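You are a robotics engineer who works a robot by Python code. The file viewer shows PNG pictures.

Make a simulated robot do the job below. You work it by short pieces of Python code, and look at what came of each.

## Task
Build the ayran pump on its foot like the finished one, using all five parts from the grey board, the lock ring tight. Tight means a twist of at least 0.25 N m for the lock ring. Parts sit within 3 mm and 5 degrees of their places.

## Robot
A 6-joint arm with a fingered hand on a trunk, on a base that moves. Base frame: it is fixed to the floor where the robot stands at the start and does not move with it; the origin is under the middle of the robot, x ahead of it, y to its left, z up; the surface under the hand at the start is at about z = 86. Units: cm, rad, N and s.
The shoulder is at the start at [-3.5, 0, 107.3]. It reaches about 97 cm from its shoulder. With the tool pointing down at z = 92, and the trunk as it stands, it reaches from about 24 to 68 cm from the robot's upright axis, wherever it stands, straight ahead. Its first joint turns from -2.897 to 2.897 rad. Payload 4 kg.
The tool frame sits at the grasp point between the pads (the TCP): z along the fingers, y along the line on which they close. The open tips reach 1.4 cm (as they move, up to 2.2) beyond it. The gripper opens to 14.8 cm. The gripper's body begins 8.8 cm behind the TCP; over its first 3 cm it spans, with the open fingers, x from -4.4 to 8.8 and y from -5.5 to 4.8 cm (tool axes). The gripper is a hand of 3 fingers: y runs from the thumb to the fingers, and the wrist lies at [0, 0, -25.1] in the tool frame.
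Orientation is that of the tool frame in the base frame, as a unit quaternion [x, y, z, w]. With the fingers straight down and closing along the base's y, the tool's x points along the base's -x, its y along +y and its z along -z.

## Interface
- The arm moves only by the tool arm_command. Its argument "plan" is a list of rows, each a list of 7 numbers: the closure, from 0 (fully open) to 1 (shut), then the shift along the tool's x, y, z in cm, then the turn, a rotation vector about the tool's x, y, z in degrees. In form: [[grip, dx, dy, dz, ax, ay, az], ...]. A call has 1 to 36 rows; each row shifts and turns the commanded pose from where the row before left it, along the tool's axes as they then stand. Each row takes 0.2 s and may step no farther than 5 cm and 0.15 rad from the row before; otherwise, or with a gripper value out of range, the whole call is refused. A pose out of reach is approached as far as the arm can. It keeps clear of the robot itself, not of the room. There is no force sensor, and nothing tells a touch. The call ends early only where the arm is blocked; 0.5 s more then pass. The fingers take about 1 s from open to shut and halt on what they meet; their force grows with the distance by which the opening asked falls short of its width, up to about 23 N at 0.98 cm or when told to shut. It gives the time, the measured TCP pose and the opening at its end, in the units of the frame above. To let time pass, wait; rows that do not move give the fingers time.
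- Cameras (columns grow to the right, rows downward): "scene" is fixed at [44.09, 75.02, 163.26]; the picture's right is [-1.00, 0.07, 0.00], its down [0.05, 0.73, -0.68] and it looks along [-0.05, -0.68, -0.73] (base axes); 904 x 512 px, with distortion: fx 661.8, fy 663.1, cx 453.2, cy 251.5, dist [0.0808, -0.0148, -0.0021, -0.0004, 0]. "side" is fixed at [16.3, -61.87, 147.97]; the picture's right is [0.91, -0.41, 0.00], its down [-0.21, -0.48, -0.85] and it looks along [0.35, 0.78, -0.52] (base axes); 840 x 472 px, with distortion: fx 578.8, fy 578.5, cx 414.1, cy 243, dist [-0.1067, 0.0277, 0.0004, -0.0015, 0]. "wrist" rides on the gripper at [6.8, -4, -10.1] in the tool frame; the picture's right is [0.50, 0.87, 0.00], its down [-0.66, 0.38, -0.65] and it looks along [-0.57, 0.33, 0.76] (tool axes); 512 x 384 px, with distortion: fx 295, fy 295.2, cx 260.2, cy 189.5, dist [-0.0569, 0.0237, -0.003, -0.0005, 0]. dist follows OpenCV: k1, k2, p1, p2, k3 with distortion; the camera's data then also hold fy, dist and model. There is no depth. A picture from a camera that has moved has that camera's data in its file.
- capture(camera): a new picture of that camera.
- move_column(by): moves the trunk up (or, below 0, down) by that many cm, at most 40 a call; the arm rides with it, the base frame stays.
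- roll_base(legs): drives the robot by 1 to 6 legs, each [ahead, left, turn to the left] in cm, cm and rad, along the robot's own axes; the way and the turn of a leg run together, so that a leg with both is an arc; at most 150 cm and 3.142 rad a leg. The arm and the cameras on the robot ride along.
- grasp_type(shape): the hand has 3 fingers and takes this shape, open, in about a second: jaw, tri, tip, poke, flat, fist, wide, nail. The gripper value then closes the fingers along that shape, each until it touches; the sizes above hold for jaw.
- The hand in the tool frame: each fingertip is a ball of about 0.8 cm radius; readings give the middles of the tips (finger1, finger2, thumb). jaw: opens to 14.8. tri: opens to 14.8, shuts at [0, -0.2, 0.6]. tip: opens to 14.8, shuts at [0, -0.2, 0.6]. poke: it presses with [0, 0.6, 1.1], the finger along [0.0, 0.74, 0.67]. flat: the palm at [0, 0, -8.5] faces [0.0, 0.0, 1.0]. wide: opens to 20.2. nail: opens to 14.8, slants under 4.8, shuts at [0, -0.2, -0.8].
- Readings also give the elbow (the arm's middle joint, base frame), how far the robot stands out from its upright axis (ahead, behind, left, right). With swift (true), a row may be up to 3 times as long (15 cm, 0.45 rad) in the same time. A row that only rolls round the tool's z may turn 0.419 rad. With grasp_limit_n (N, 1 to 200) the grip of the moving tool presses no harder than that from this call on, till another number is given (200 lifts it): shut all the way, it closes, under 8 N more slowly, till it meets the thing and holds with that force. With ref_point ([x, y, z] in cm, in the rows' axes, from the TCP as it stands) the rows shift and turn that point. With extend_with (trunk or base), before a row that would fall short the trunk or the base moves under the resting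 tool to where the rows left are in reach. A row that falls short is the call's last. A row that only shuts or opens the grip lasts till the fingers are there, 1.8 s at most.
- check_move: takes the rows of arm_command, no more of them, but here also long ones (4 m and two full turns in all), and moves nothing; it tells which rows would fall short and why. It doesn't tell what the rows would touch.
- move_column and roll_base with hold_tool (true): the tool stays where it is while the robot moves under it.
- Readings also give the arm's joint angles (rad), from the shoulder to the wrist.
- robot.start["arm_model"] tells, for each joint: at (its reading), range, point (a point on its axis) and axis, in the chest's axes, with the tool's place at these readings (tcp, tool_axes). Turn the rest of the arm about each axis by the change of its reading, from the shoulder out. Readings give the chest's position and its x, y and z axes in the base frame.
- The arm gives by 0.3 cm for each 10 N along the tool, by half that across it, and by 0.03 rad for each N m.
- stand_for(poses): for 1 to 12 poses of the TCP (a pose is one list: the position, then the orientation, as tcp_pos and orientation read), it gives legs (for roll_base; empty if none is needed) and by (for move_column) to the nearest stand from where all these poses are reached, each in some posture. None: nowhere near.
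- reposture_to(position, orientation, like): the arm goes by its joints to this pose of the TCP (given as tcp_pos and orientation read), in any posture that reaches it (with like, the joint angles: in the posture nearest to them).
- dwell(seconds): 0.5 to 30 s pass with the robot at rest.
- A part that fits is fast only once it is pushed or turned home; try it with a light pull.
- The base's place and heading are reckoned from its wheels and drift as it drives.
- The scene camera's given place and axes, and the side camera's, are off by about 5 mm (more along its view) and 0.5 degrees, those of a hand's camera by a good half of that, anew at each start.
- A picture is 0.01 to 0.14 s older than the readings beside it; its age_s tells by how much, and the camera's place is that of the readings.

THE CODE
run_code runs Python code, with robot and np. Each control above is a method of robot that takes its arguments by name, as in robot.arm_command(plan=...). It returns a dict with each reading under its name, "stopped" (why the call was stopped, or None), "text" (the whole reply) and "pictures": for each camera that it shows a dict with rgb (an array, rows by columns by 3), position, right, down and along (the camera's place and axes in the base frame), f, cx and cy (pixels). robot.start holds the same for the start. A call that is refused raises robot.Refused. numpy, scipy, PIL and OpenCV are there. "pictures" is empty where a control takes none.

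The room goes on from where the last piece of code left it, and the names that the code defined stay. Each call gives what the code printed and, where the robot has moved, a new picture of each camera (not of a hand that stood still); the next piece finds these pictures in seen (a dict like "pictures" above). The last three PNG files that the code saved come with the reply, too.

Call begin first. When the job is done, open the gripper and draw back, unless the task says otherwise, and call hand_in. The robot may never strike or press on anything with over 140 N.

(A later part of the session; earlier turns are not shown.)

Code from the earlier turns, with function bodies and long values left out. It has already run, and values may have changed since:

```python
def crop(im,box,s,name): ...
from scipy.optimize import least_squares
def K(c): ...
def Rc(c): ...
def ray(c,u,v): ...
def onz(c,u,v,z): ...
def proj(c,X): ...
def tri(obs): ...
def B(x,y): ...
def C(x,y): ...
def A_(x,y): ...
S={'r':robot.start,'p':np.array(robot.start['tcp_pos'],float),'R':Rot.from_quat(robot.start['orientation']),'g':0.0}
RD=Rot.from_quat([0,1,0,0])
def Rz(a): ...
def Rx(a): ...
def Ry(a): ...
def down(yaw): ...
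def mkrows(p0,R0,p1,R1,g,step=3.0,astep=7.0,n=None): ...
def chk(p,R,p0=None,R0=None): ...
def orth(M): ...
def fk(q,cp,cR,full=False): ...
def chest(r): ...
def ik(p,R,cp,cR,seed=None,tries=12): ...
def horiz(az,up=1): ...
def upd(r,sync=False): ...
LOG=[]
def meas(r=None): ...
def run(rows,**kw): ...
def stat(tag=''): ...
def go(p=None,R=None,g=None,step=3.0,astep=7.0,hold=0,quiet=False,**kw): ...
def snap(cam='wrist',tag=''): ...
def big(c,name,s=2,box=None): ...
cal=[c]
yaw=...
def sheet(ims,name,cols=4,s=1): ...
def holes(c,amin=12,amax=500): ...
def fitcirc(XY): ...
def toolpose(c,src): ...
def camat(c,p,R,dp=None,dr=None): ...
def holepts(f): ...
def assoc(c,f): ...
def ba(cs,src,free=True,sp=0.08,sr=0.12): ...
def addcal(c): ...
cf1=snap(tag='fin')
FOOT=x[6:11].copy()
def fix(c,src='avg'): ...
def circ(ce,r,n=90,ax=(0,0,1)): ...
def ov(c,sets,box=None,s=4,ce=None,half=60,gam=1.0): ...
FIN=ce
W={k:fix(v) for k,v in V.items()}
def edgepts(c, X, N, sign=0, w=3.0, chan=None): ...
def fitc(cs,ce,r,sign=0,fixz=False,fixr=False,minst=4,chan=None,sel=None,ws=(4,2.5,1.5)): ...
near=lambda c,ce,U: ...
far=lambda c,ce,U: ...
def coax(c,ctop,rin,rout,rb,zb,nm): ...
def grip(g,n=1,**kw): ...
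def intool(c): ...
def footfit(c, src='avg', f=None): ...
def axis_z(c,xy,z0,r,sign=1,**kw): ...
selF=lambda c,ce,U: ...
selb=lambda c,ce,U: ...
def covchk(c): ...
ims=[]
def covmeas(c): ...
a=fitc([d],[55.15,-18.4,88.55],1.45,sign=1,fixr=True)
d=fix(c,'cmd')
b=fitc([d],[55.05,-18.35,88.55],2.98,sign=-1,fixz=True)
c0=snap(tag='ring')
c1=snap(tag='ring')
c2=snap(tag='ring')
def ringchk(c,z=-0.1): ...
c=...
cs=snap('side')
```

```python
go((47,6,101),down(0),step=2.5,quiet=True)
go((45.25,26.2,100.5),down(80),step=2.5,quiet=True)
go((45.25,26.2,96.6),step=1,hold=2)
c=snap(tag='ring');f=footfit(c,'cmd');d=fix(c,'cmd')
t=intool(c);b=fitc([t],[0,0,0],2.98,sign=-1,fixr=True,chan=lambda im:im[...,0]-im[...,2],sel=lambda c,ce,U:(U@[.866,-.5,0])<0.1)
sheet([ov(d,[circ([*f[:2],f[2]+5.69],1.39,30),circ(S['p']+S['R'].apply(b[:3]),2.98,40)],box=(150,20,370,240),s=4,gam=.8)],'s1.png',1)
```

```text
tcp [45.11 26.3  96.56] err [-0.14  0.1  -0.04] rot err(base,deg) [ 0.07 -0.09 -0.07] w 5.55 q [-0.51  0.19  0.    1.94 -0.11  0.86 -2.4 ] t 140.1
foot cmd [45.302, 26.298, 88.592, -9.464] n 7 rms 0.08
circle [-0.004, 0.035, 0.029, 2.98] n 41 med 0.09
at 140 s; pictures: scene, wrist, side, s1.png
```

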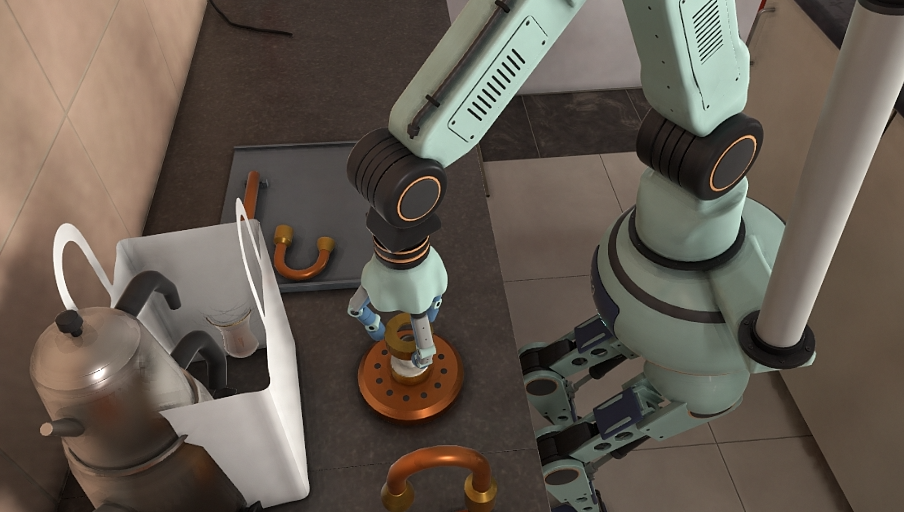

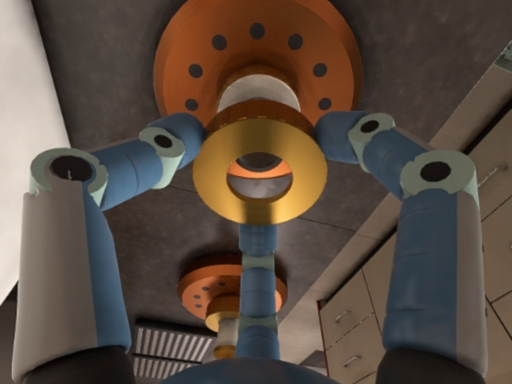

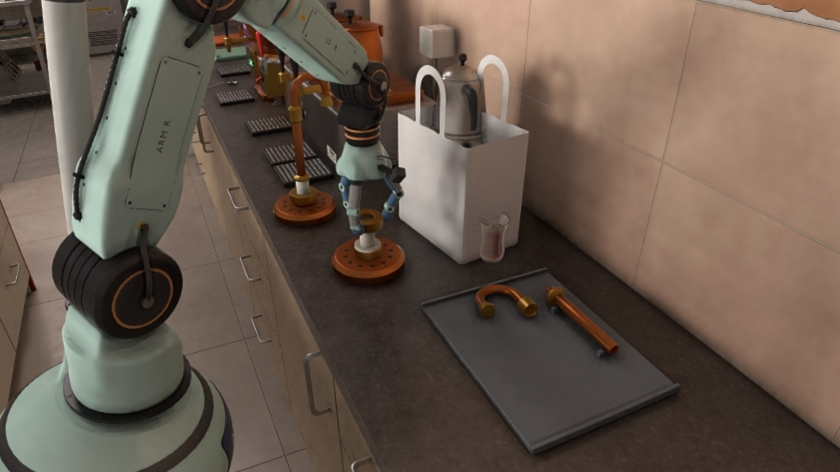

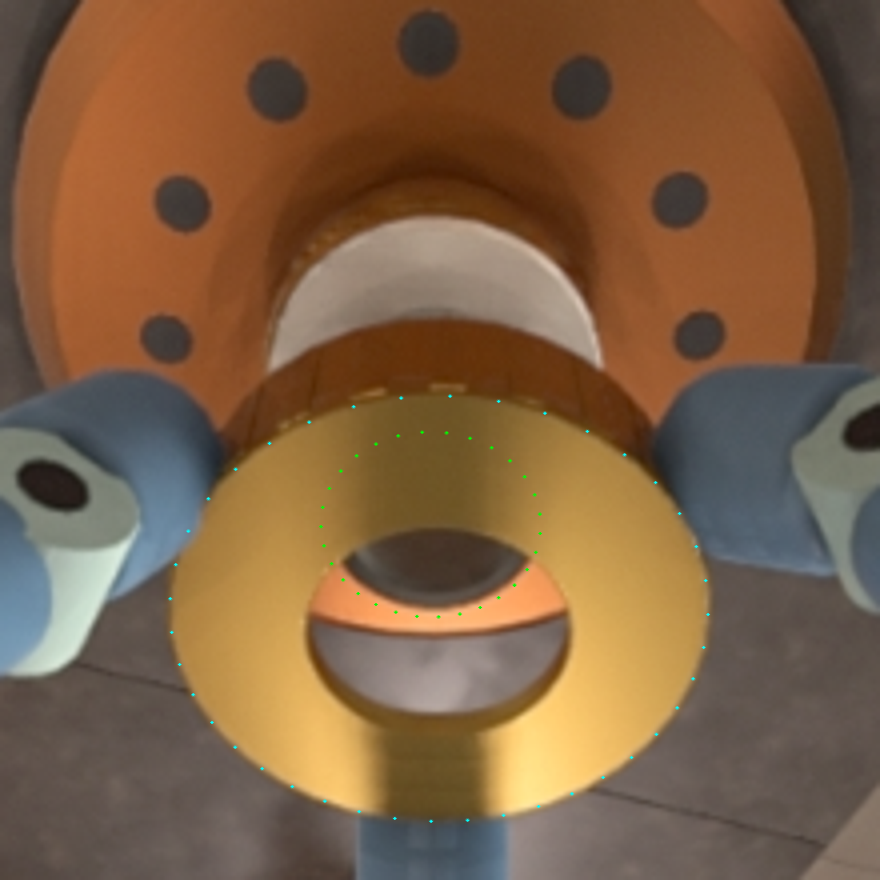

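```python
RB=lambda im:im[...,0]-im[...,2]
def ringchk(c):
    t=intool(c);return fitc([t],[0,0,0.03],2.98,sign=-1,fixr=True,fixz=True,chan=RB,sel=lambda c,ce,U:(U@[.866,-.5,0])<-0.3)
ims=[]
for z in [95.0,94.4,93.7]:
    go((45.33,26.19,z),step=0.3,hold=1);c=snap(tag='ring');f=footfit(c,'cmd');b=ringchk(c)
    ims.append(ov(fix(c,'cmd'),[circ([f[0],f[1]-.11,f[2]+5.69],1.39,20)],box=(170,60,350,240),s=3,gam=.8))
    if f[2]<88.4: break
sheet(ims,'s1.png',3)
```

```text
tcp [45.48 26.39 94.9 ] err [ 0.15  0.2  -0.1 ] rot err(base,deg) [ 0.07 -0.09 -0.07] w 5.59 q [-0.5   0.22  0.    1.95 -0.11  0.82 -2.4 ] t 142.0
foot cmd [45.223, 26.263, 88.591, -9.459] n 5 rms 0.05
circle [-0.002, 0.047, 0.03, 2.98] n 31 med 0.05
 tcp [45.51 26.41 94.5 ] err [0.18 0.22 0.1 ] rot err(base,deg) [ 0.07 -0.09 -0.07] w 5.53 q [-0.5   0.23  0.    1.95 -0.11  0.81 -2.4 ] t 142.7
foot cmd [45.19, 26.231, 88.379, -9.485] n 5 rms 0.05
circle [-0.011, 0.038, 0.03, 2.98] n 31 med 0.07
at 143 s; pictures: scene, wrist, side, s1.png
```

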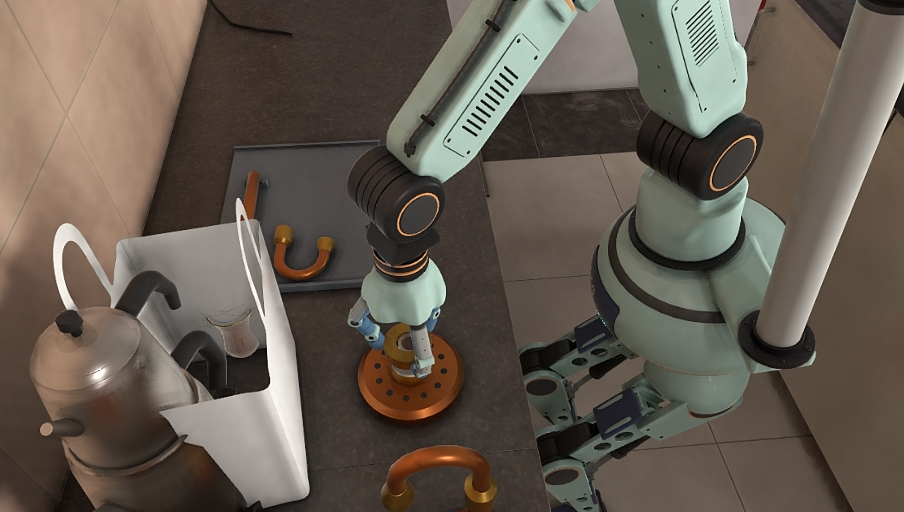

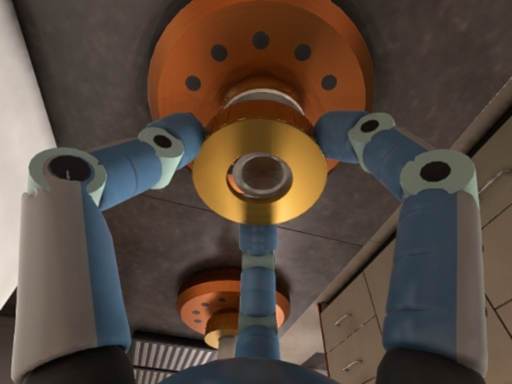

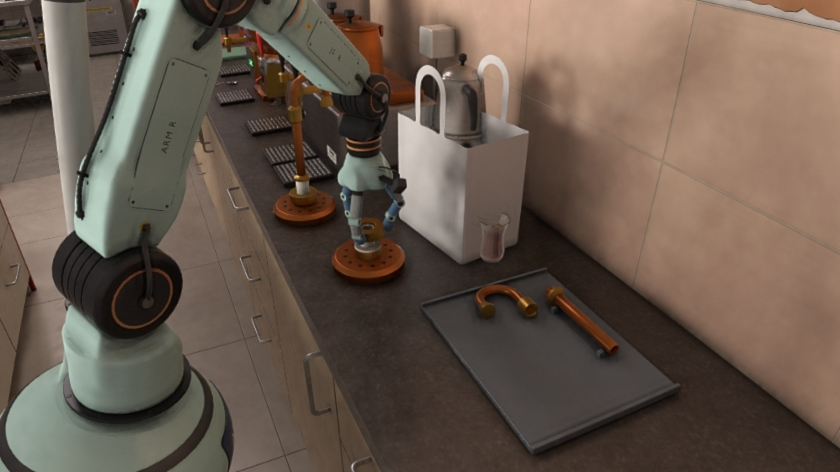

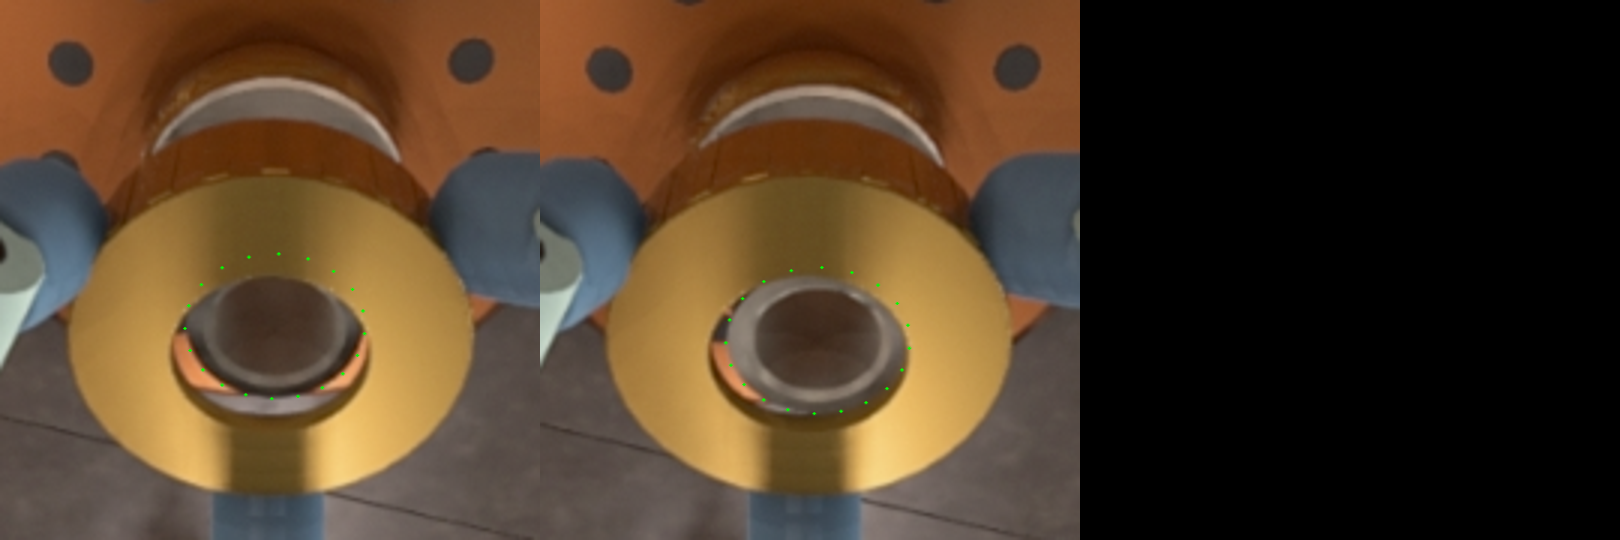

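```python
go((45.29,26.17,94.75),step=0.3,quiet=True)
ims=[]
for z in [94.7,94.3,93.6]:
    go((45.22,26.13,z),step=0.25,hold=1);c=snap(tag='ring');f=footfit(c,'cmd');b=ringchk(c)
    ims.append(ov(fix(c,'cmd'),[circ([f[0],f[1]-.11,f[2]+5.69],1.39,20)],box=(170,60,350,240),s=3,gam=.8))
    if f[2]<88.4: break
sheet(ims,'s1.png',3)
```

```text
tcp [45.38 26.28 94.76] err [0.16 0.15 0.06] rot err(base,deg) [ 0.07 -0.09 -0.07] w 5.57 q [-0.5   0.22  0.    1.96 -0.11  0.82 -2.4 ] t 144.1
foot cmd [45.225, 26.265, 88.465, -9.458] n 5 rms 0.07
circle [0.028, -0.001, 0.03, 2.98] n 31 med 0.08
 tcp [45.35 26.44 94.4 ] err [0.13 0.31 0.1 ] rot err(base,deg) [ 0.07 -0.09 -0.07] w 5.57 q [-0.5   0.23  0.    1.96 -0.11  0.81 -2.39] t 144.8
foot cmd [45.208, 26.255, 88.519, -9.442] n 5 rms 0.05
circle [0.035, 0.008, 0.03, 2.98] n 31 med 0.03
 tcp [45.24 26.31 93.65] err [0.02 0.18 0.05] rot err(base,deg) [ 0.07 -0.09 -0.07] w 5.57 q [-0.5   0.24  0.    1.97 -0.12  0.79 -2.39] t 145.7
foot cmd [45.296, 26.257, 88.495, -9.444] n 5 rms 0.08
circle [0.03, -0.001, 0.03, 2.98] n 31 med 0.03
at 146 s; pictures: scene, wrist, side, s1.png
```

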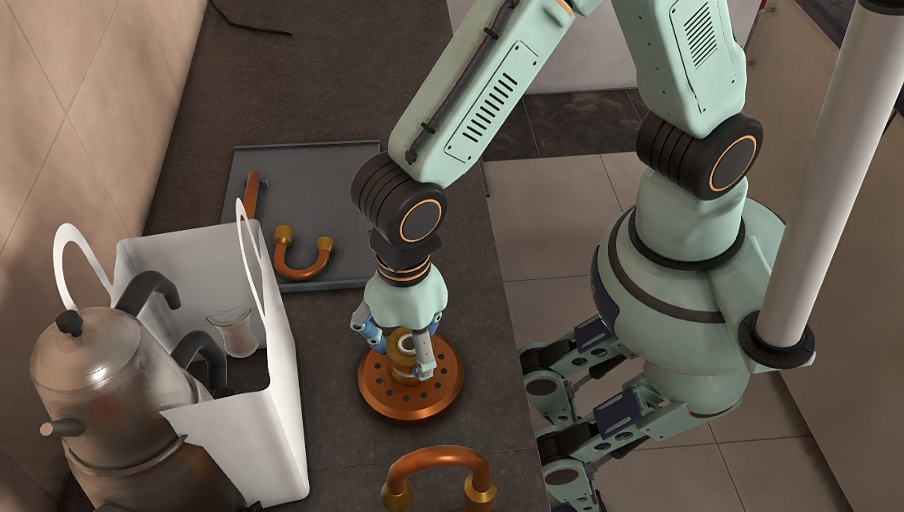

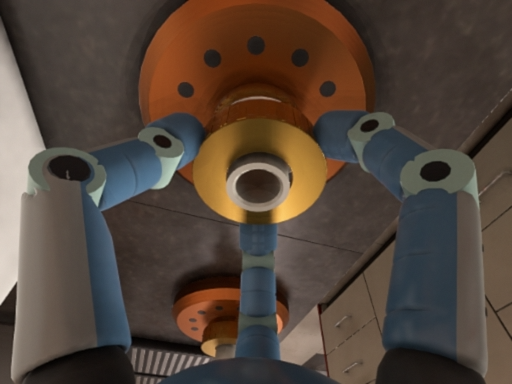

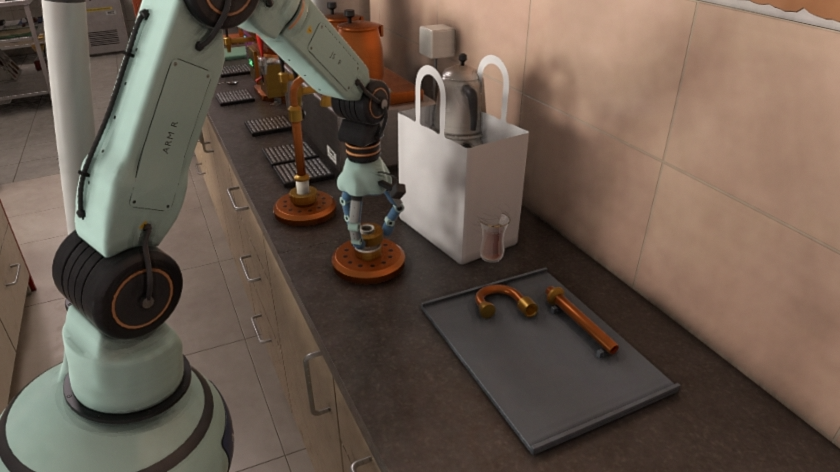

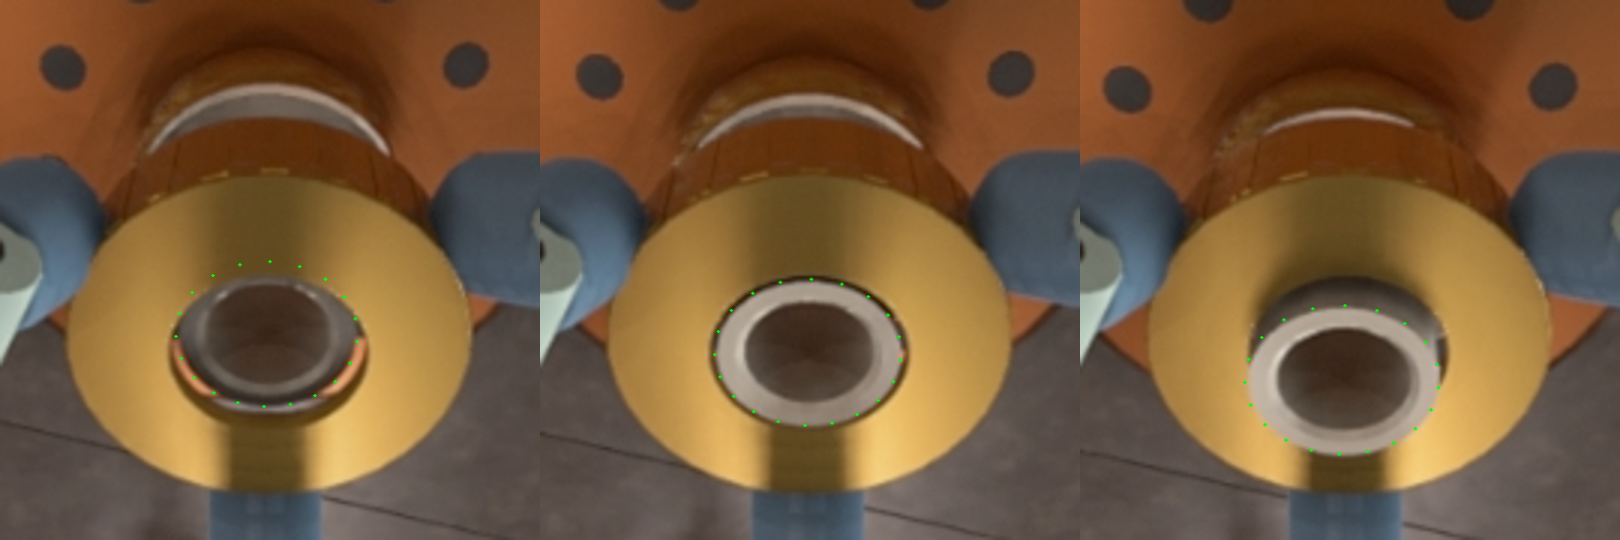

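```python
import io,contextlib
def rel(c,pr=True):
    with contextlib.redirect_stdout(io.StringIO()):
        f=footfit(c,'cmd');b=ringchk(c)
    p,R=c['cmd']
    if pr: print('cmd',p,'hand-foot xy',(p[:2]-f[:2]).round(3),'h',round(p[2]-f[2],3),'fz',round(f[2],3),'phase',round(f[3],2),'ring in tool',b[:2].round(3))
    return f,b
ims=[]
for z in [92.9,92.4,92.1,91.8,91.5,91.2]:
    go((45.27,26.26,z),step=0.25,hold=1);c=snap(tag='ring');f,b=rel(c)
    ims.append(ov(fix(c,'cmd'),[],box=(170,60,350,240),s=3,gam=.8))
    if f[2]<88.38 or abs(b[0]-.03)>.1: break
sheet(ims,'s1.png',3)
```

```text
tcp [45.36 26.49 92.9 ] err [0.09 0.23 0.  ] rot err(base,deg) [ 0.07 -0.09 -0.07] w 5.57 q [-0.5   0.26  0.    1.97 -0.12  0.77 -2.39] t 146.6
cmd [45.27 26.26 92.9 ] hand-foot xy [0.02 0.06] h 4.4 fz 88.5 phase -9.44 ring in tool [ 0.03 -0.01]
 tcp [45.41 26.38 92.43] err [0.14 0.12 0.03] rot err(base,deg) [ 0.07 -0.09 -0.07] w 5.57 q [-0.5   0.26  0.    1.97 -0.12  0.76 -2.38] t 147.5
cmd [45.27 26.26 92.4 ] hand-foot xy [0.04 0.07] h 3.908 fz 88.492 phase -9.2 ring in tool [0.   0.01]
 tcp [45.37 26.44 92.18] err [0.1  0.18 0.08] rot err(base,deg) [ 0.07 -0.09 -0.07] w 5.57 q [-0.5   0.27  0.    1.97 -0.12  0.75 -2.38] t 148.2
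cmd [45.27 26.26 92.1 ] hand-foot xy [0.06 0.08] h 3.619 fz 88.481 phase -9.23 ring in tool [0.   0.01]
 tcp [45.31 26.32 91.81] err [0.04 0.06 0.01] rot err(base,deg) [ 0.07 -0.09 -0.07] w 5.57 q [-0.5   0.27  0.    1.98 -0.12  0.74 -2.39] t 149.0
cmd [45.27 26.26 91.8 ] hand-foot xy [0.12 0.05] h 3.168 fz 88.632 phase -8.09 ring in tool [-0.03  0.06]
 tcp [45.35 26.48 91.47] err [ 0.08  0.22 -0.03] rot err(base,deg) [-0.    0.   -0.07] w 5.57 q [-0.5   0.28  0.    1.98 -0.12  0.74 -2.38] t 149.7
cmd [45.27 26.26 91.5 ] hand-foot xy [0.03 0.04] h 2.964 fz 88.536 phase -9.34 ring in tool [-0.25  0.2 ]
at 150 s; pictures: scene, wrist, side, s1.png
```

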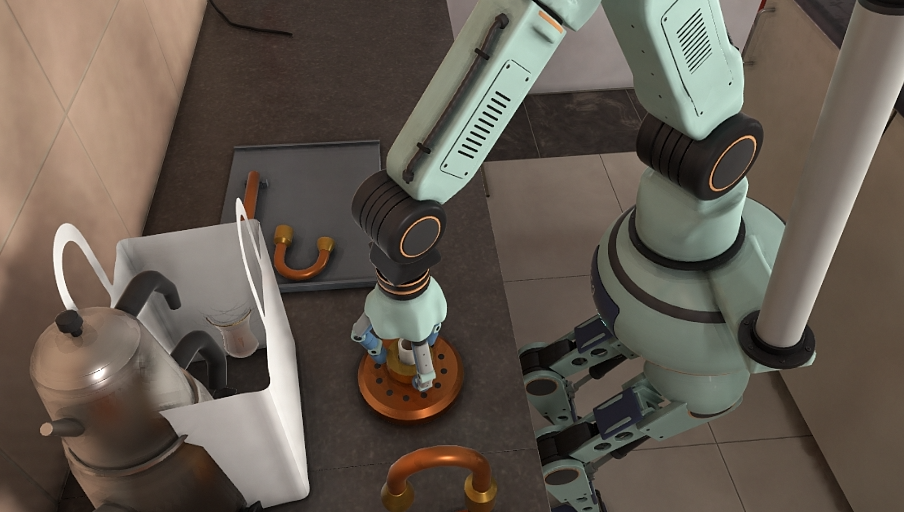

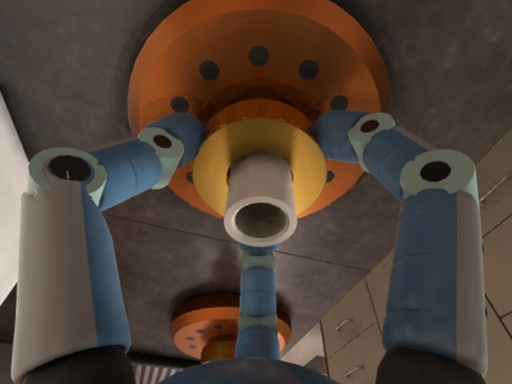

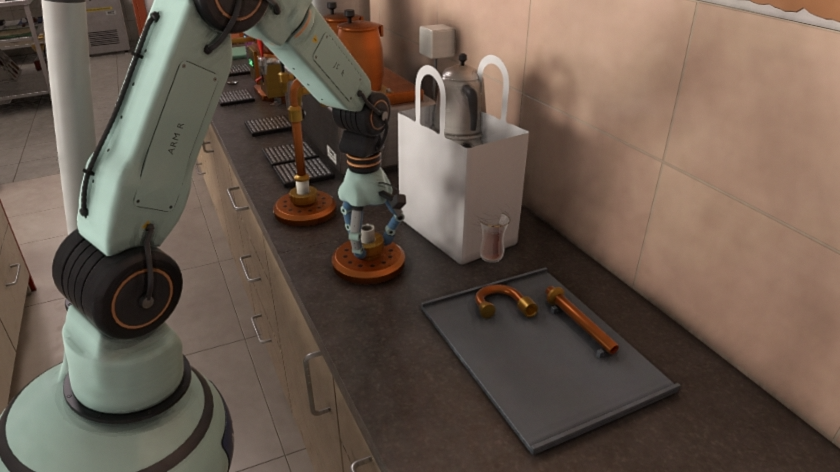

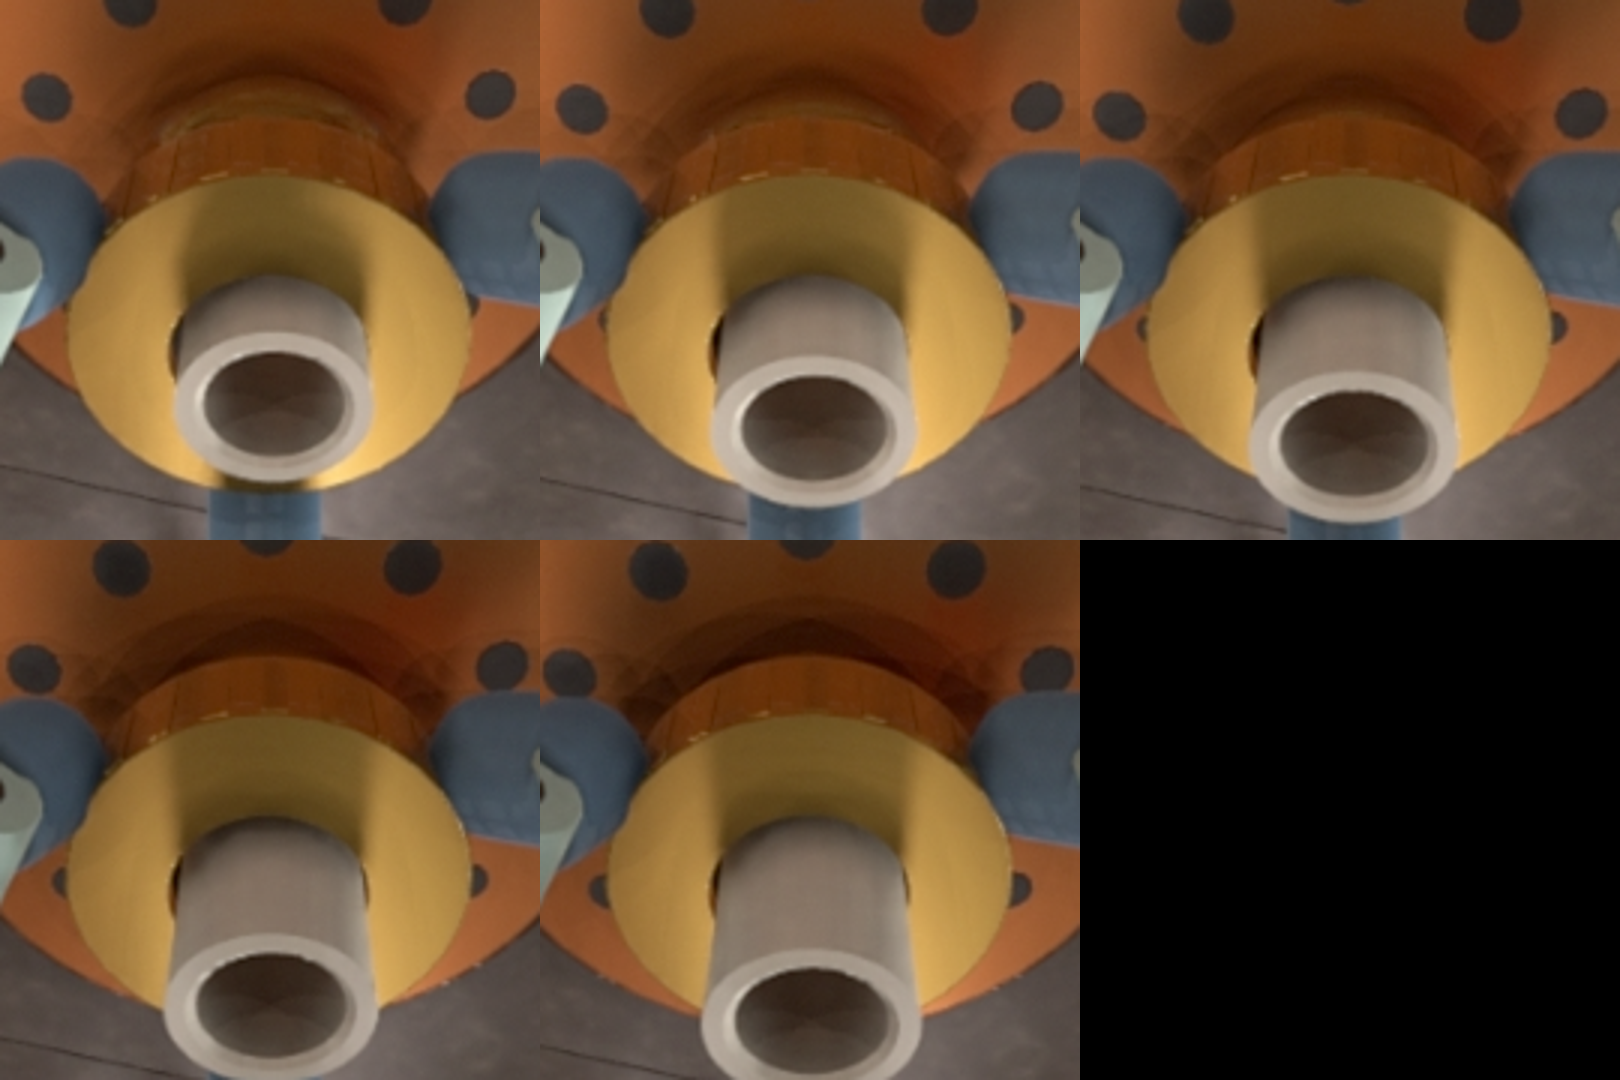

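```python
def finfit(c):
    d=fix(c);h=holes(d,6);f=[FIN[0],FIN[1],FOOT[2],FOOT[3],1.5];uv=proj(d,holepts(f))
    D=np.linalg.norm(h[:,None,:2]-uv[None],axis=2);j=D.argmin(1);k=D.min(1)<6
    o=least_squares(lambda x:(proj(d,holepts([x[0],x[1],x[2],f[3],x[3]])[j[k]])-h[k,:2]).ravel(),[f[0],f[1],f[2],f[4]],loss='soft_l1',f_scale=.3)
    print('fin',o.x.round(3).tolist(),k.sum(),o.fun.std().round(2));return d,o.x
ims=[]
for c in [cf1,cal[2],cal[3],cal[4]]:
    d,g=finfit(c)
    z=axis_z(d,g[:2],g[2]+2.5,2.98,sign=0,fixr=True,chan=lambda im:im[...,1]);print('ring top over holes',z-g[2])
    ims.append(ov(d,[circ([*g[:2],z],2.98,40),circ([*g[:2],g[2]+5.69],1.39,20),holepts([*g[:3],FOOT[3],g[3]])],ce=[*g[:2],92.5],half=50,s=6,gam=.8))
sheet(ims,'s1.png',2)
```

```text
fin [39.584, 51.948, 88.314, 1.515] 6 0.09
circle [39.575, 52.016, 90.814, 2.98] n 67 med 0.17
 on axis z 90.88 miss 0.007 r 2.972
ring top over holes 2.5660052730404317
fin [39.567, 52.149, 88.386, 1.426] 4 0.1
circle [39.539, 52.281, 90.886, 2.98] n 64 med 0.25
 on axis z 90.961 miss 0.027 r 2.966
ring top over holes 2.5746733562394297
fin [39.5, 51.861, 88.546, 0.635] 3 0.12
circle [39.478, 51.95, 91.046, 2.98] n 64 med 0.22
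 on axis z 91.093 miss 0.001 r 2.97
ring top over holes 2.546425396079087
fin [39.692, 51.82, 88.657, 0.907] 3 0.07
circle [39.672, 51.896, 91.157, 2.98] n 63 med 0.24
 on axis z 91.207 miss 0.003 r 2.973
ring top over holes 2.550308223932447
at 150 s; pictures: s1.png
```

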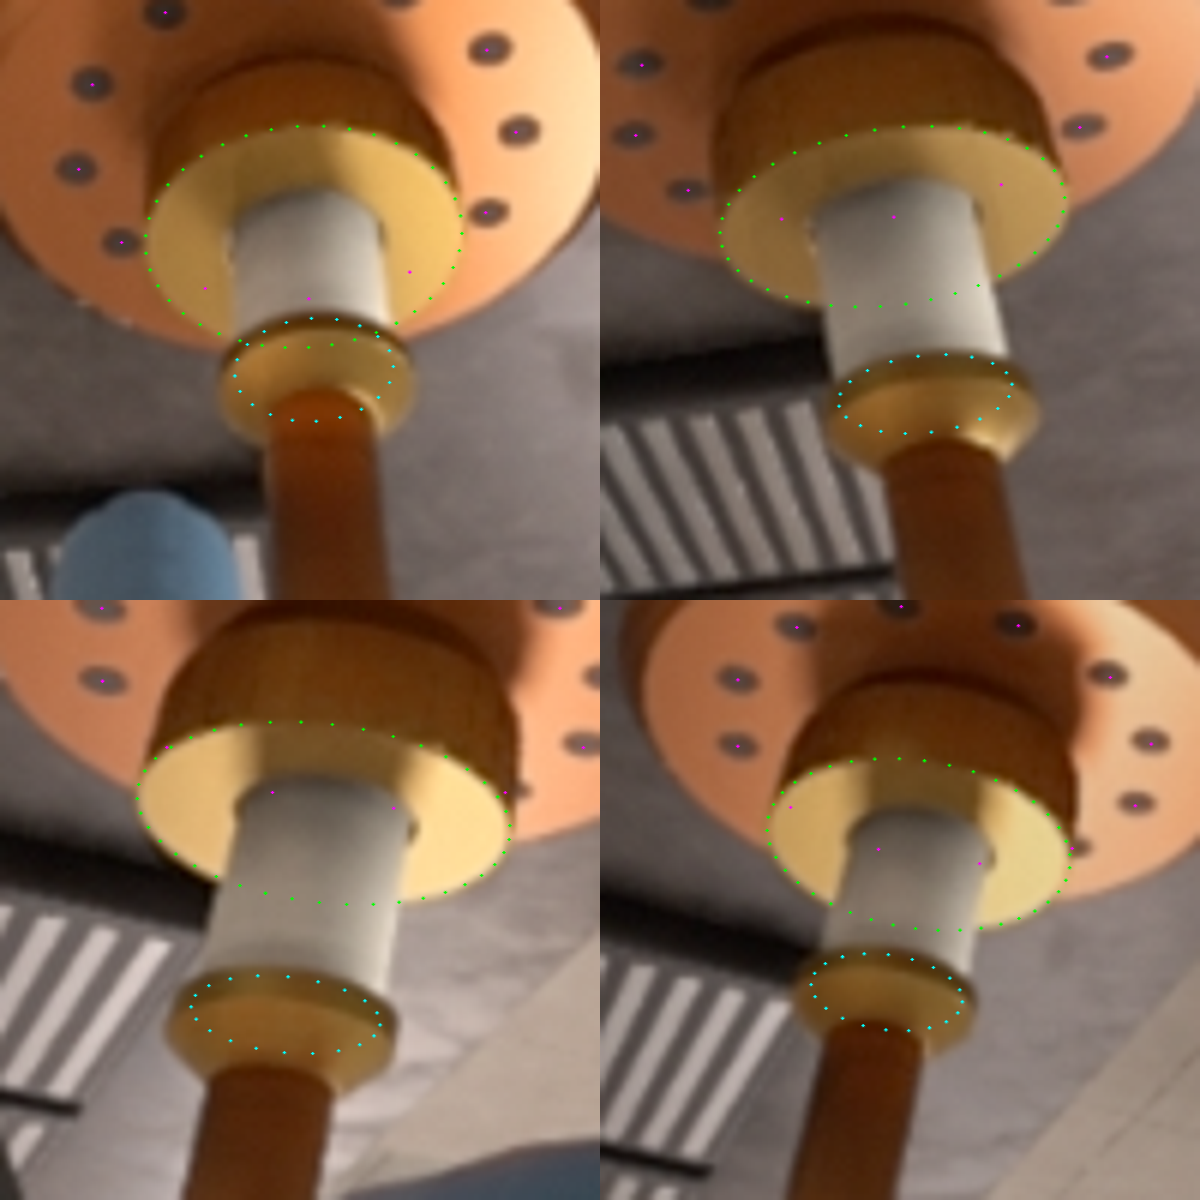

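```python
def holes2(d,f,rad=0.33):
    im=d['rgb'].astype(float);red=(im[...,0]-im[...,2])/(im.sum(2)+20);out=[]
    for j,H in enumerate(holepts(f)):
        u=proj(d,H)[0]
        if not(12<u[0]<500 and 12<u[1]<372): continue
        U=circ([0,0,0],1,24);cc=H.copy();ok=True
        dd=dict(d);dd['rgb']=red[...,None]*200*np.ones(3)
        for w in (5,2):
            m,n,st=edgepts(dd,cc+rad*U,U,1,w);k=st>8
            if k.sum()<18: ok=False;break
            o=least_squares(lambda y:((proj(d,np.r_[y[:2],H[2]]+y[2]*U[k])-m[k])*n[k]).sum(1),np.r_[cc[:2],rad],loss='soft_l1',f_scale=.3);cc[:2]=o.x[:2]
        if ok and np.abs(o.fun).mean()<.25 and abs(o.x[2]-rad)<.05: out.append([j,*proj(d,cc)[0],o.x[2]])
    return np.array(out).reshape(-1,4)
PH=[-9.42]
def rel(c,pr=True,ring=True):
    d=fix(c,'cmd');p,R=c['cmd'];f0_=np.array([*FC,FOOT[3],PH[0]])
    h=holes2(d,f0_);j=h[:,0].astype(int)
    o=least_squares(lambda x:(proj(d,holepts([x[0],x[1],x[2],FOOT[3],x[3]])[j])-h[:,1:3]).ravel(),f0_[[0,1,2,4]]);f=o.x
    with contextlib.redirect_stdout(io.StringIO()):
        t=intool(c)
        b=fitc([t],[0,0,0.03],2.98,sign=0,fixr=True,chan=lambda im:im[...,1],sel=lambda c,ce,U:(U@[.866,-.5,0])>-0.75,ws=(3,1.5)) if ring else np.zeros(4)
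        nk=fitc([d],[f[0],f[1]-.05,f[2]+5.69],1.385,sign=-1,fixr=True,chan=lambda im:im[...,2],sel=far,ws=(5,3,1.5))
    if pr: print('cmd',p,'yaw %.1f'%yaw(R),'| n',len(j),'hand-foot',(p[:2]-f[:2]).round(2),'h %.2f fz %.2f phase %.2f'%(p[2]-f[2],f[2],f[3]),'| ring',b[:3].round(2),'| neck',(nk[:3]-f[:3]).round(2))
    return f,b
def yaw(R): return (R*RD.inv()).as_euler('zyx',degrees=True)[0]
FC=np.array([45.24,26.22,88.5])
for c in LOG[-5:]: rel(c)
ims=[]
for z in [91.35,91.2,91.05]:
    go((45.26,26.24,z),step=0.25,hold=1,quiet=True);c=snap(tag='ring');f,b=rel(c)
    ims.append(ov(fix(c,'cmd'),[],box=(170,60,350,240),s=3,gam=.8))
    if f[2]<88.35 or b[2]<-0.1: break
sheet(ims,'s1.png',3)
```

```text
cmd [45.27 26.26 92.9 ] yaw 80.0 | n 2 hand-foot [0.01 0.06] h 4.37 fz 88.53 phase -9.54 | ring [-0.02  0.04  0.08] | neck [-0.05 -0.09  5.66]
cmd [45.27 26.26 92.4 ] yaw 80.0 | n 2 hand-foot [0.02 0.07] h 3.88 fz 88.52 phase -9.52 | ring [-0.02  0.03  0.07] | neck [-0.03 -0.06  5.64]
cmd [45.27 26.26 92.1 ] yaw 80.0 | n 2 hand-foot [0.04 0.07] h 3.60 fz 88.50 phase -9.56 | ring [-0.02  0.03  0.08] | neck [-0.02 -0.05  5.63]
cmd [45.27 26.26 91.8 ] yaw 80.0 | n 2 hand-foot [ 0.03 -0.01] h 3.28 fz 88.52 phase -9.55 | ring [-0.01  0.04  0.08] | neck [-0.03  0.    5.6 ]
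cmd [45.27 26.26 91.5 ] yaw 80.0 | n 2 hand-foot [0.01 0.03] h 2.96 fz 88.54 phase -9.57 | ring [-0.01  0.04  0.08] | neck [-0.04 -0.    5.61]
cmd [45.26 26.24 91.35] yaw 80.0 | n 1 hand-foot [0.02 0.08] h 2.88 fz 88.47 phase -9.42 | ring [-0.01  0.03  0.06] | neck [-0.03  0.04  5.55]
Traceback (most recent call last):
  File "code37", line 31, in <module>
    go((45.26,26.24,z),step=0.25,hold=1,quiet=True);c=snap(tag='ring');f,b=rel(c)
                                                                           ~~~^^^
  File "code37", line 19, in rel
    o=least_squares(lambda x:(proj(d,holepts([x[0],x[1],x[2],FOOT[3],x[3]])[j])-h[:,1:3]).ravel(),f0_[[0,1,2,4]]);f=o.x
  File "code37", line 19, in <lambda>
    o=least_squares(lambda x:(proj(d,holepts([x[0],x[1],x[2],FOOT[3],x[3]])[j])-h[:,1:3]).ravel(),f0_[[0,1,2,4]]);f=o.x
                              ~~~~^^^^^^^^^^^^^^^^^^^^^^^^^^^^^^^^^^^^^^^^^^^^^
  File "code2", line 15, in proj
    p,_=cv2.projectPoints(Y,np.zeros(3),np.zeros(3),K(c),np.array(c['dist'])); return p[:,0,:]
                                                                                      ~^^^^^^^
TypeError: 'NoneType' object is not subscriptable
at 151 s; pictures: scene, wrist, side
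```

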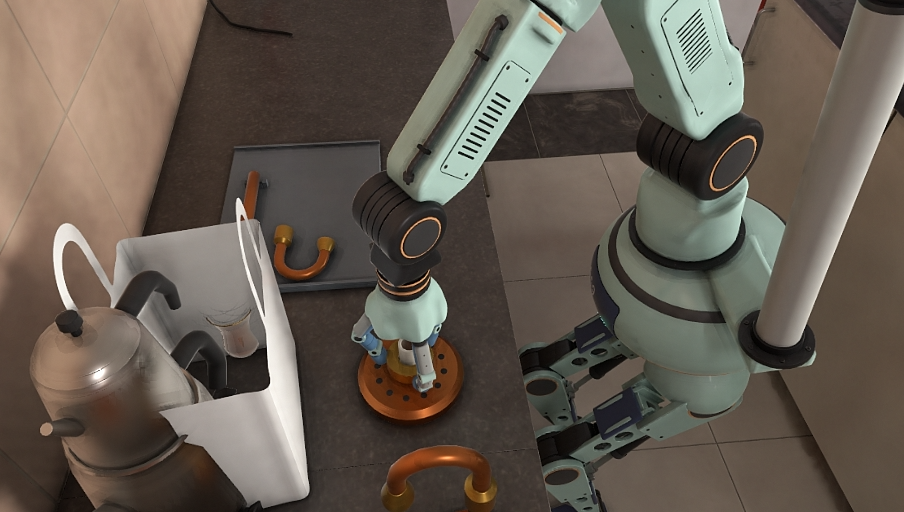

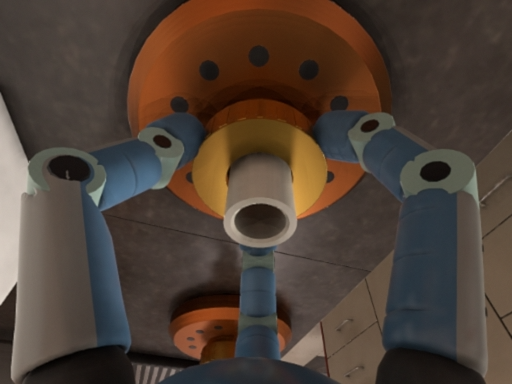

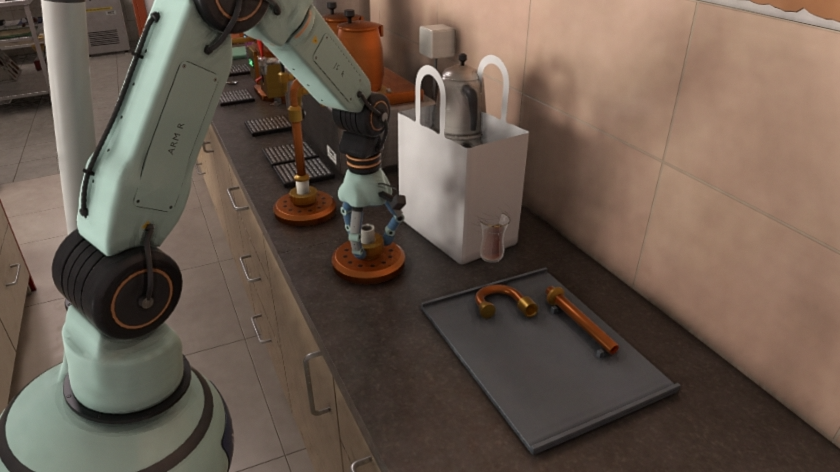

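```python
def holes2(d,f,rad=0.35,dbg=False):
    out=[];dd=dict(d);im=d['rgb'].astype(float);dd['rgb']=(im[...,0]-im[...,2]*0.7)[...,None]*np.ones(3)
    for j,H in enumerate(holepts(f)):
        u=proj(d,H)[0]
        if not(12<u[0]<500 and 12<u[1]<372): continue
        U=circ([0,0,0],1,24);cc=H.copy();ok=True;r=rad
        for w in (6,3,2):
            m,n,st=edgepts(dd,cc+r*U,U,1,w);k=st>5
            if k.sum()<19: ok=False;break
            o=least_squares(lambda y:((proj(d,np.r_[y[:2],H[2]]+y[2]*U[k])-m[k])*n[k]).sum(1),np.r_[cc[:2],r],loss='soft_l1',f_scale=.3);cc[:2]=o.x[:2];r=o.x[2]
        if dbg: print(j,u,ok,k.sum(),(np.abs(o.fun).mean(),r) if ok else '')
        if ok and np.abs(o.fun).mean()<.25 and abs(r-rad)<.06: out.append([j,*proj(d,cc)[0],r])
    return np.array(out).reshape(-1,4)
holes2(fix(LOG[-1],'cmd'),np.array([*FC,FOOT[3],PH[0]]),dbg=True)
for c in LOG[-7:]: rel(c)
```

```text
0 [178.32 107.49] False 18 
1 [174.92 147.2 ] False 0 
2 [192.74 180.06] False 16 
3 [223.52 200.71] False 2 
4 [260.07 207.53] False 10 
5 [296.49 200.24] False 0 
6 [326.86 179.16] True 20 (np.float64(0.6227841027939005), np.float64(0.22693668445403714))
7 [343.96 145.99] False 8 
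8 [339.59 106.24] False 16 
9 [308.81  71.79] True 24 (np.float64(0.06354372191293971), np.float64(0.4248759018265884))
10 [258.28  58.05] True 24 (np.float64(0.0457567319496075), np.float64(0.42624773540554023))
11 [208.16  72.62] True 24 (np.float64(0.06436571235712263), np.float64(0.4244668111469118))
Traceback (most recent call last):
  File "code38", line 16, in <module>
    for c in LOG[-7:]: rel(c)
                       ~~~^^^
  File "code37", line 19, in rel
    o=least_squares(lambda x:(proj(d,holepts([x[0],x[1],x[2],FOOT[3],x[3]])[j])-h[:,1:3]).ravel(),f0_[[0,1,2,4]]);f=o.x
  File "code37", line 19, in <lambda>
    o=least_squares(lambda x:(proj(d,holepts([x[0],x[1],x[2],FOOT[3],x[3]])[j])-h[:,1:3]).ravel(),f0_[[0,1,2,4]]);f=o.x
                              ~~~~^^^^^^^^^^^^^^^^^^^^^^^^^^^^^^^^^^^^^^^^^^^^^
  File "code2", line 15, in proj
    p,_=cv2.projectPoints(Y,np.zeros(3),np.zeros(3),K(c),np.array(c['dist'])); return p[:,0,:]
                                                                                      ~^^^^^^^
TypeError: 'NoneType' object is not subscriptable
at 151 s; pictures: none, as the robot has not moved
```

```python
holes2.__defaults__=(0.41,False)
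for c in LOG[-7:]: rel(c)
```

```text
cmd [45.27 26.26 92.9 ] yaw 80.0 | n 5 hand-foot [0.01 0.06] h 4.37 fz 88.53 phase -9.52 | ring [-0.02  0.04  0.08] | neck [-0.05 -0.09  5.66]
cmd [45.27 26.26 92.4 ] yaw 80.0 | n 5 hand-foot [0.02 0.07] h 3.88 fz 88.52 phase -9.50 | ring [-0.02  0.03  0.07] | neck [-0.03 -0.06  5.63]
cmd [45.27 26.26 92.1 ] yaw 80.0 | n 5 hand-foot [0.03 0.07] h 3.59 fz 88.51 phase -9.53 | ring [-0.02  0.03  0.08] | neck [-0.02 -0.05  5.63]
cmd [45.27 26.26 91.8 ] yaw 80.0 | n 5 hand-foot [ 0.03 -0.02] h 3.28 fz 88.52 phase -9.54 | ring [-0.01  0.04  0.08] | neck [-0.04 -0.    5.6 ]
cmd [45.27 26.26 91.5 ] yaw 80.0 | n 4 hand-foot [0.01 0.04] h 2.95 fz 88.55 phase -9.57 | ring [-0.01  0.04  0.08] | neck [-0.04  0.    5.6 ]
cmd [45.26 26.24 91.35] yaw 80.0 | n 3 hand-foot [0.01 0.04] h 2.92 fz 88.43 phase -9.54 | ring [-0.01  0.03  0.06] | neck [-0.04  0.01  5.59]
cmd [45.26 26.24 91.2 ] yaw 80.0 | n 3 hand-foot [0.   0.05] h 2.89 fz 88.31 phase -9.56 | ring [-0.01  0.03  0.03] | neck [-0.04  0.02  5.58]
at 151 s; pictures: none, as the robot has not moved
```

```python
ims=[];z=91.25
for y in [60,30,0,-30,-60]:
    go((45.25,26.22,z),down(y),astep=6,hold=1,quiet=True);c=snap(tag='ring');f,b=rel(c)
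    print('    meas yaw err %.2f'%(yaw(c['R'])-y),'ring h %.2f'%(z-f[2]-b[2]))
    ims.append(ov(fix(c,'cmd'),[],box=(160,30,360,260),s=2,gam=.8))
    z=min(z,88.52+(z-f[2])-0.17)
    if abs(f[3]+9.5)>0.6: break
sheet(ims,'s1.png',3)
```

```text
cmd [45.25 26.22 91.25] yaw 60.0 | n 4 hand-foot [0.02 0.04] h 2.90 fz 88.35 phase -9.83 | ring [-0.   -0.01  0.01] | neck [-0.01  0.01  5.59]
    meas yaw err 0.26 ring h 2.89
cmd [45.25 26.22 91.25] yaw 30.0 | n 4 hand-foot [0.04 0.02] h 2.86 fz 88.39 phase -9.73 | ring [ 0.03  0.01 -0.06] | neck [ 0.02 -0.02  5.61]
    meas yaw err 0.27 ring h 2.93
cmd [45.25 26.22 91.21] yaw 0.0 | n 4 hand-foot [0.05 0.  ] h 2.84 fz 88.37 phase -9.59 | ring [ 0.05  0.   -0.08] | neck [ 0.03 -0.04  5.6 ]
    meas yaw err 0.00 ring h 2.91
cmd [45.25 26.22 91.19] yaw -30.0 | n 4 hand-foot [0.01 0.02] h 2.82 fz 88.37 phase -9.58 | ring [-0.   -0.02 -0.07] | neck [ 0.05 -0.07  5.59]
    meas yaw err -0.02 ring h 2.89
cmd [45.25 26.22 91.17] yaw -60.0 | n 4 hand-foot [ 0.05 -0.02] h 2.79 fz 88.38 phase -9.83 | ring [ 0.02 -0.03 -0.07] | neck [ 0.04 -0.11  5.58]
    meas yaw err 0.25 ring h 2.87
at 157 s; pictures: scene, wrist, side, s1.png
```

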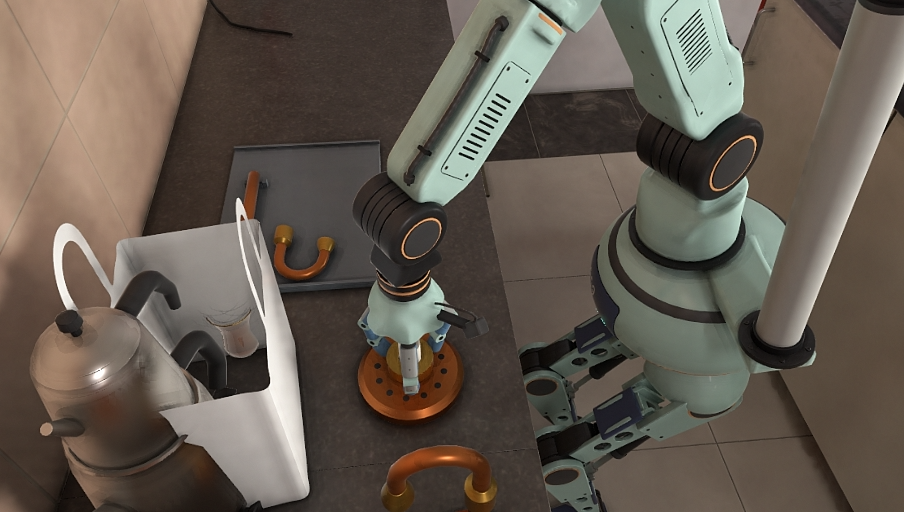

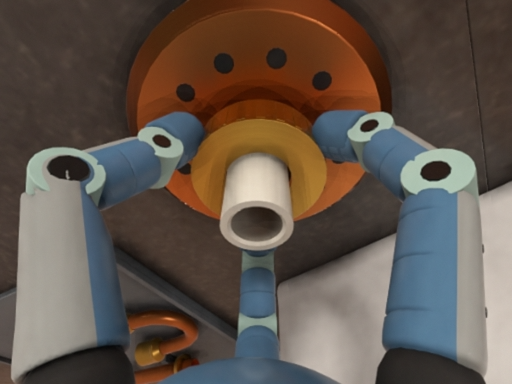

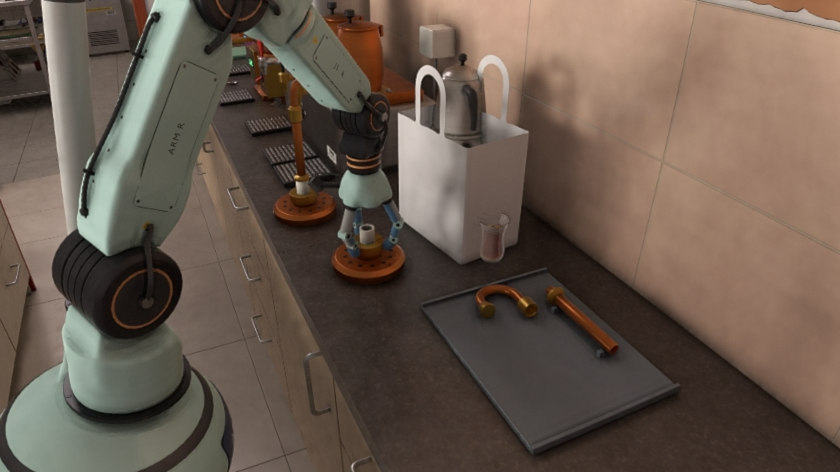

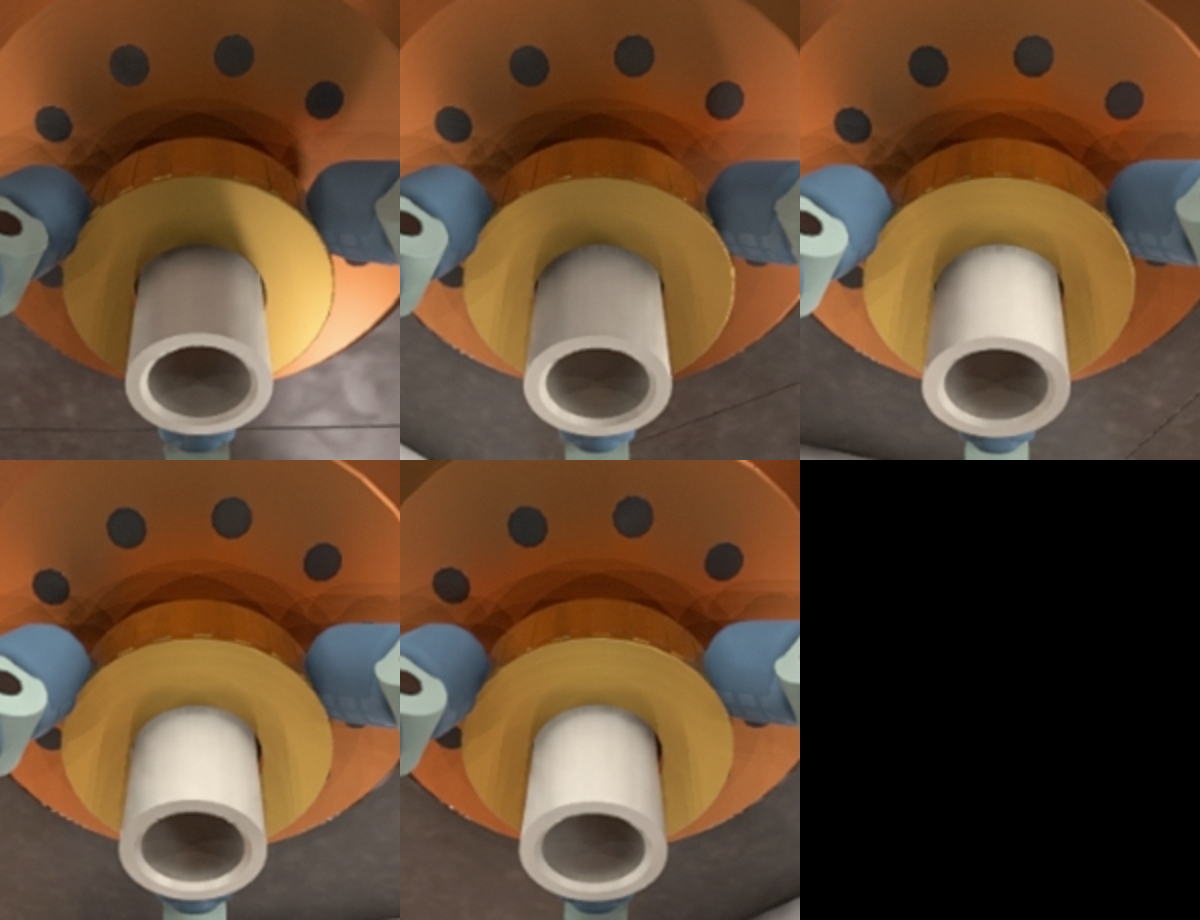

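```python
def stroke(ys,z,press=0.13,lim=0.7):
    ims=[]
    for y in ys:
        go((45.24,26.22,z),down(y),astep=6,hold=1,quiet=True);c=snap(tag='ring');f,b=rel(c)
        print('    meas yaw err %.2f'%(((yaw(c['R'])-y)+180)%360-180),'ring h %.2f'%(z-f[2]-b[2]),'J7',c['q'][6],'w',S['r']['width'])
        ims.append(ov(fix(c,'cmd'),[],box=(160,30,360,260),s=2,gam=.8))
        z=min(z,88.52+(z-f[2])-press)
        if abs(f[3]+9.5)>lim: break
    sheet(ims,'s1.png',4);return z
z=stroke([-90,-120,-150],91.16)
```

```text
cmd [45.24 26.22 91.16] yaw -90.0 | n 4 hand-foot [ 0.06 -0.04] h 2.77 fz 88.39 phase -9.77 | ring [ 0.03 -0.06 -0.08] | neck [ 0.01 -0.14  5.57]
    meas yaw err 0.24 ring h 2.85 J7 0.583 w 5.62
cmd [45.24 26.22 91.16] yaw -120.0 | n 4 hand-foot [ 0.04 -0.05] h 2.77 fz 88.39 phase -9.80 | ring [ 0.02 -0.07 -0.09] | neck [-0.04 -0.13  5.59]
    meas yaw err 0.26 ring h 2.86 J7 1.1 w 5.61
cmd [45.24 26.22 91.16] yaw -150.0 | n 4 hand-foot [ 0.05 -0.07] h 2.77 fz 88.39 phase -9.48 | ring [ 0.02 -0.11 -0.12] | neck [-0.05 -0.11  5.6 ]
    meas yaw err 0.02 ring h 2.89 J7 1.628 w 5.61
at 161 s; pictures: scene, wrist, side, s1.png
```

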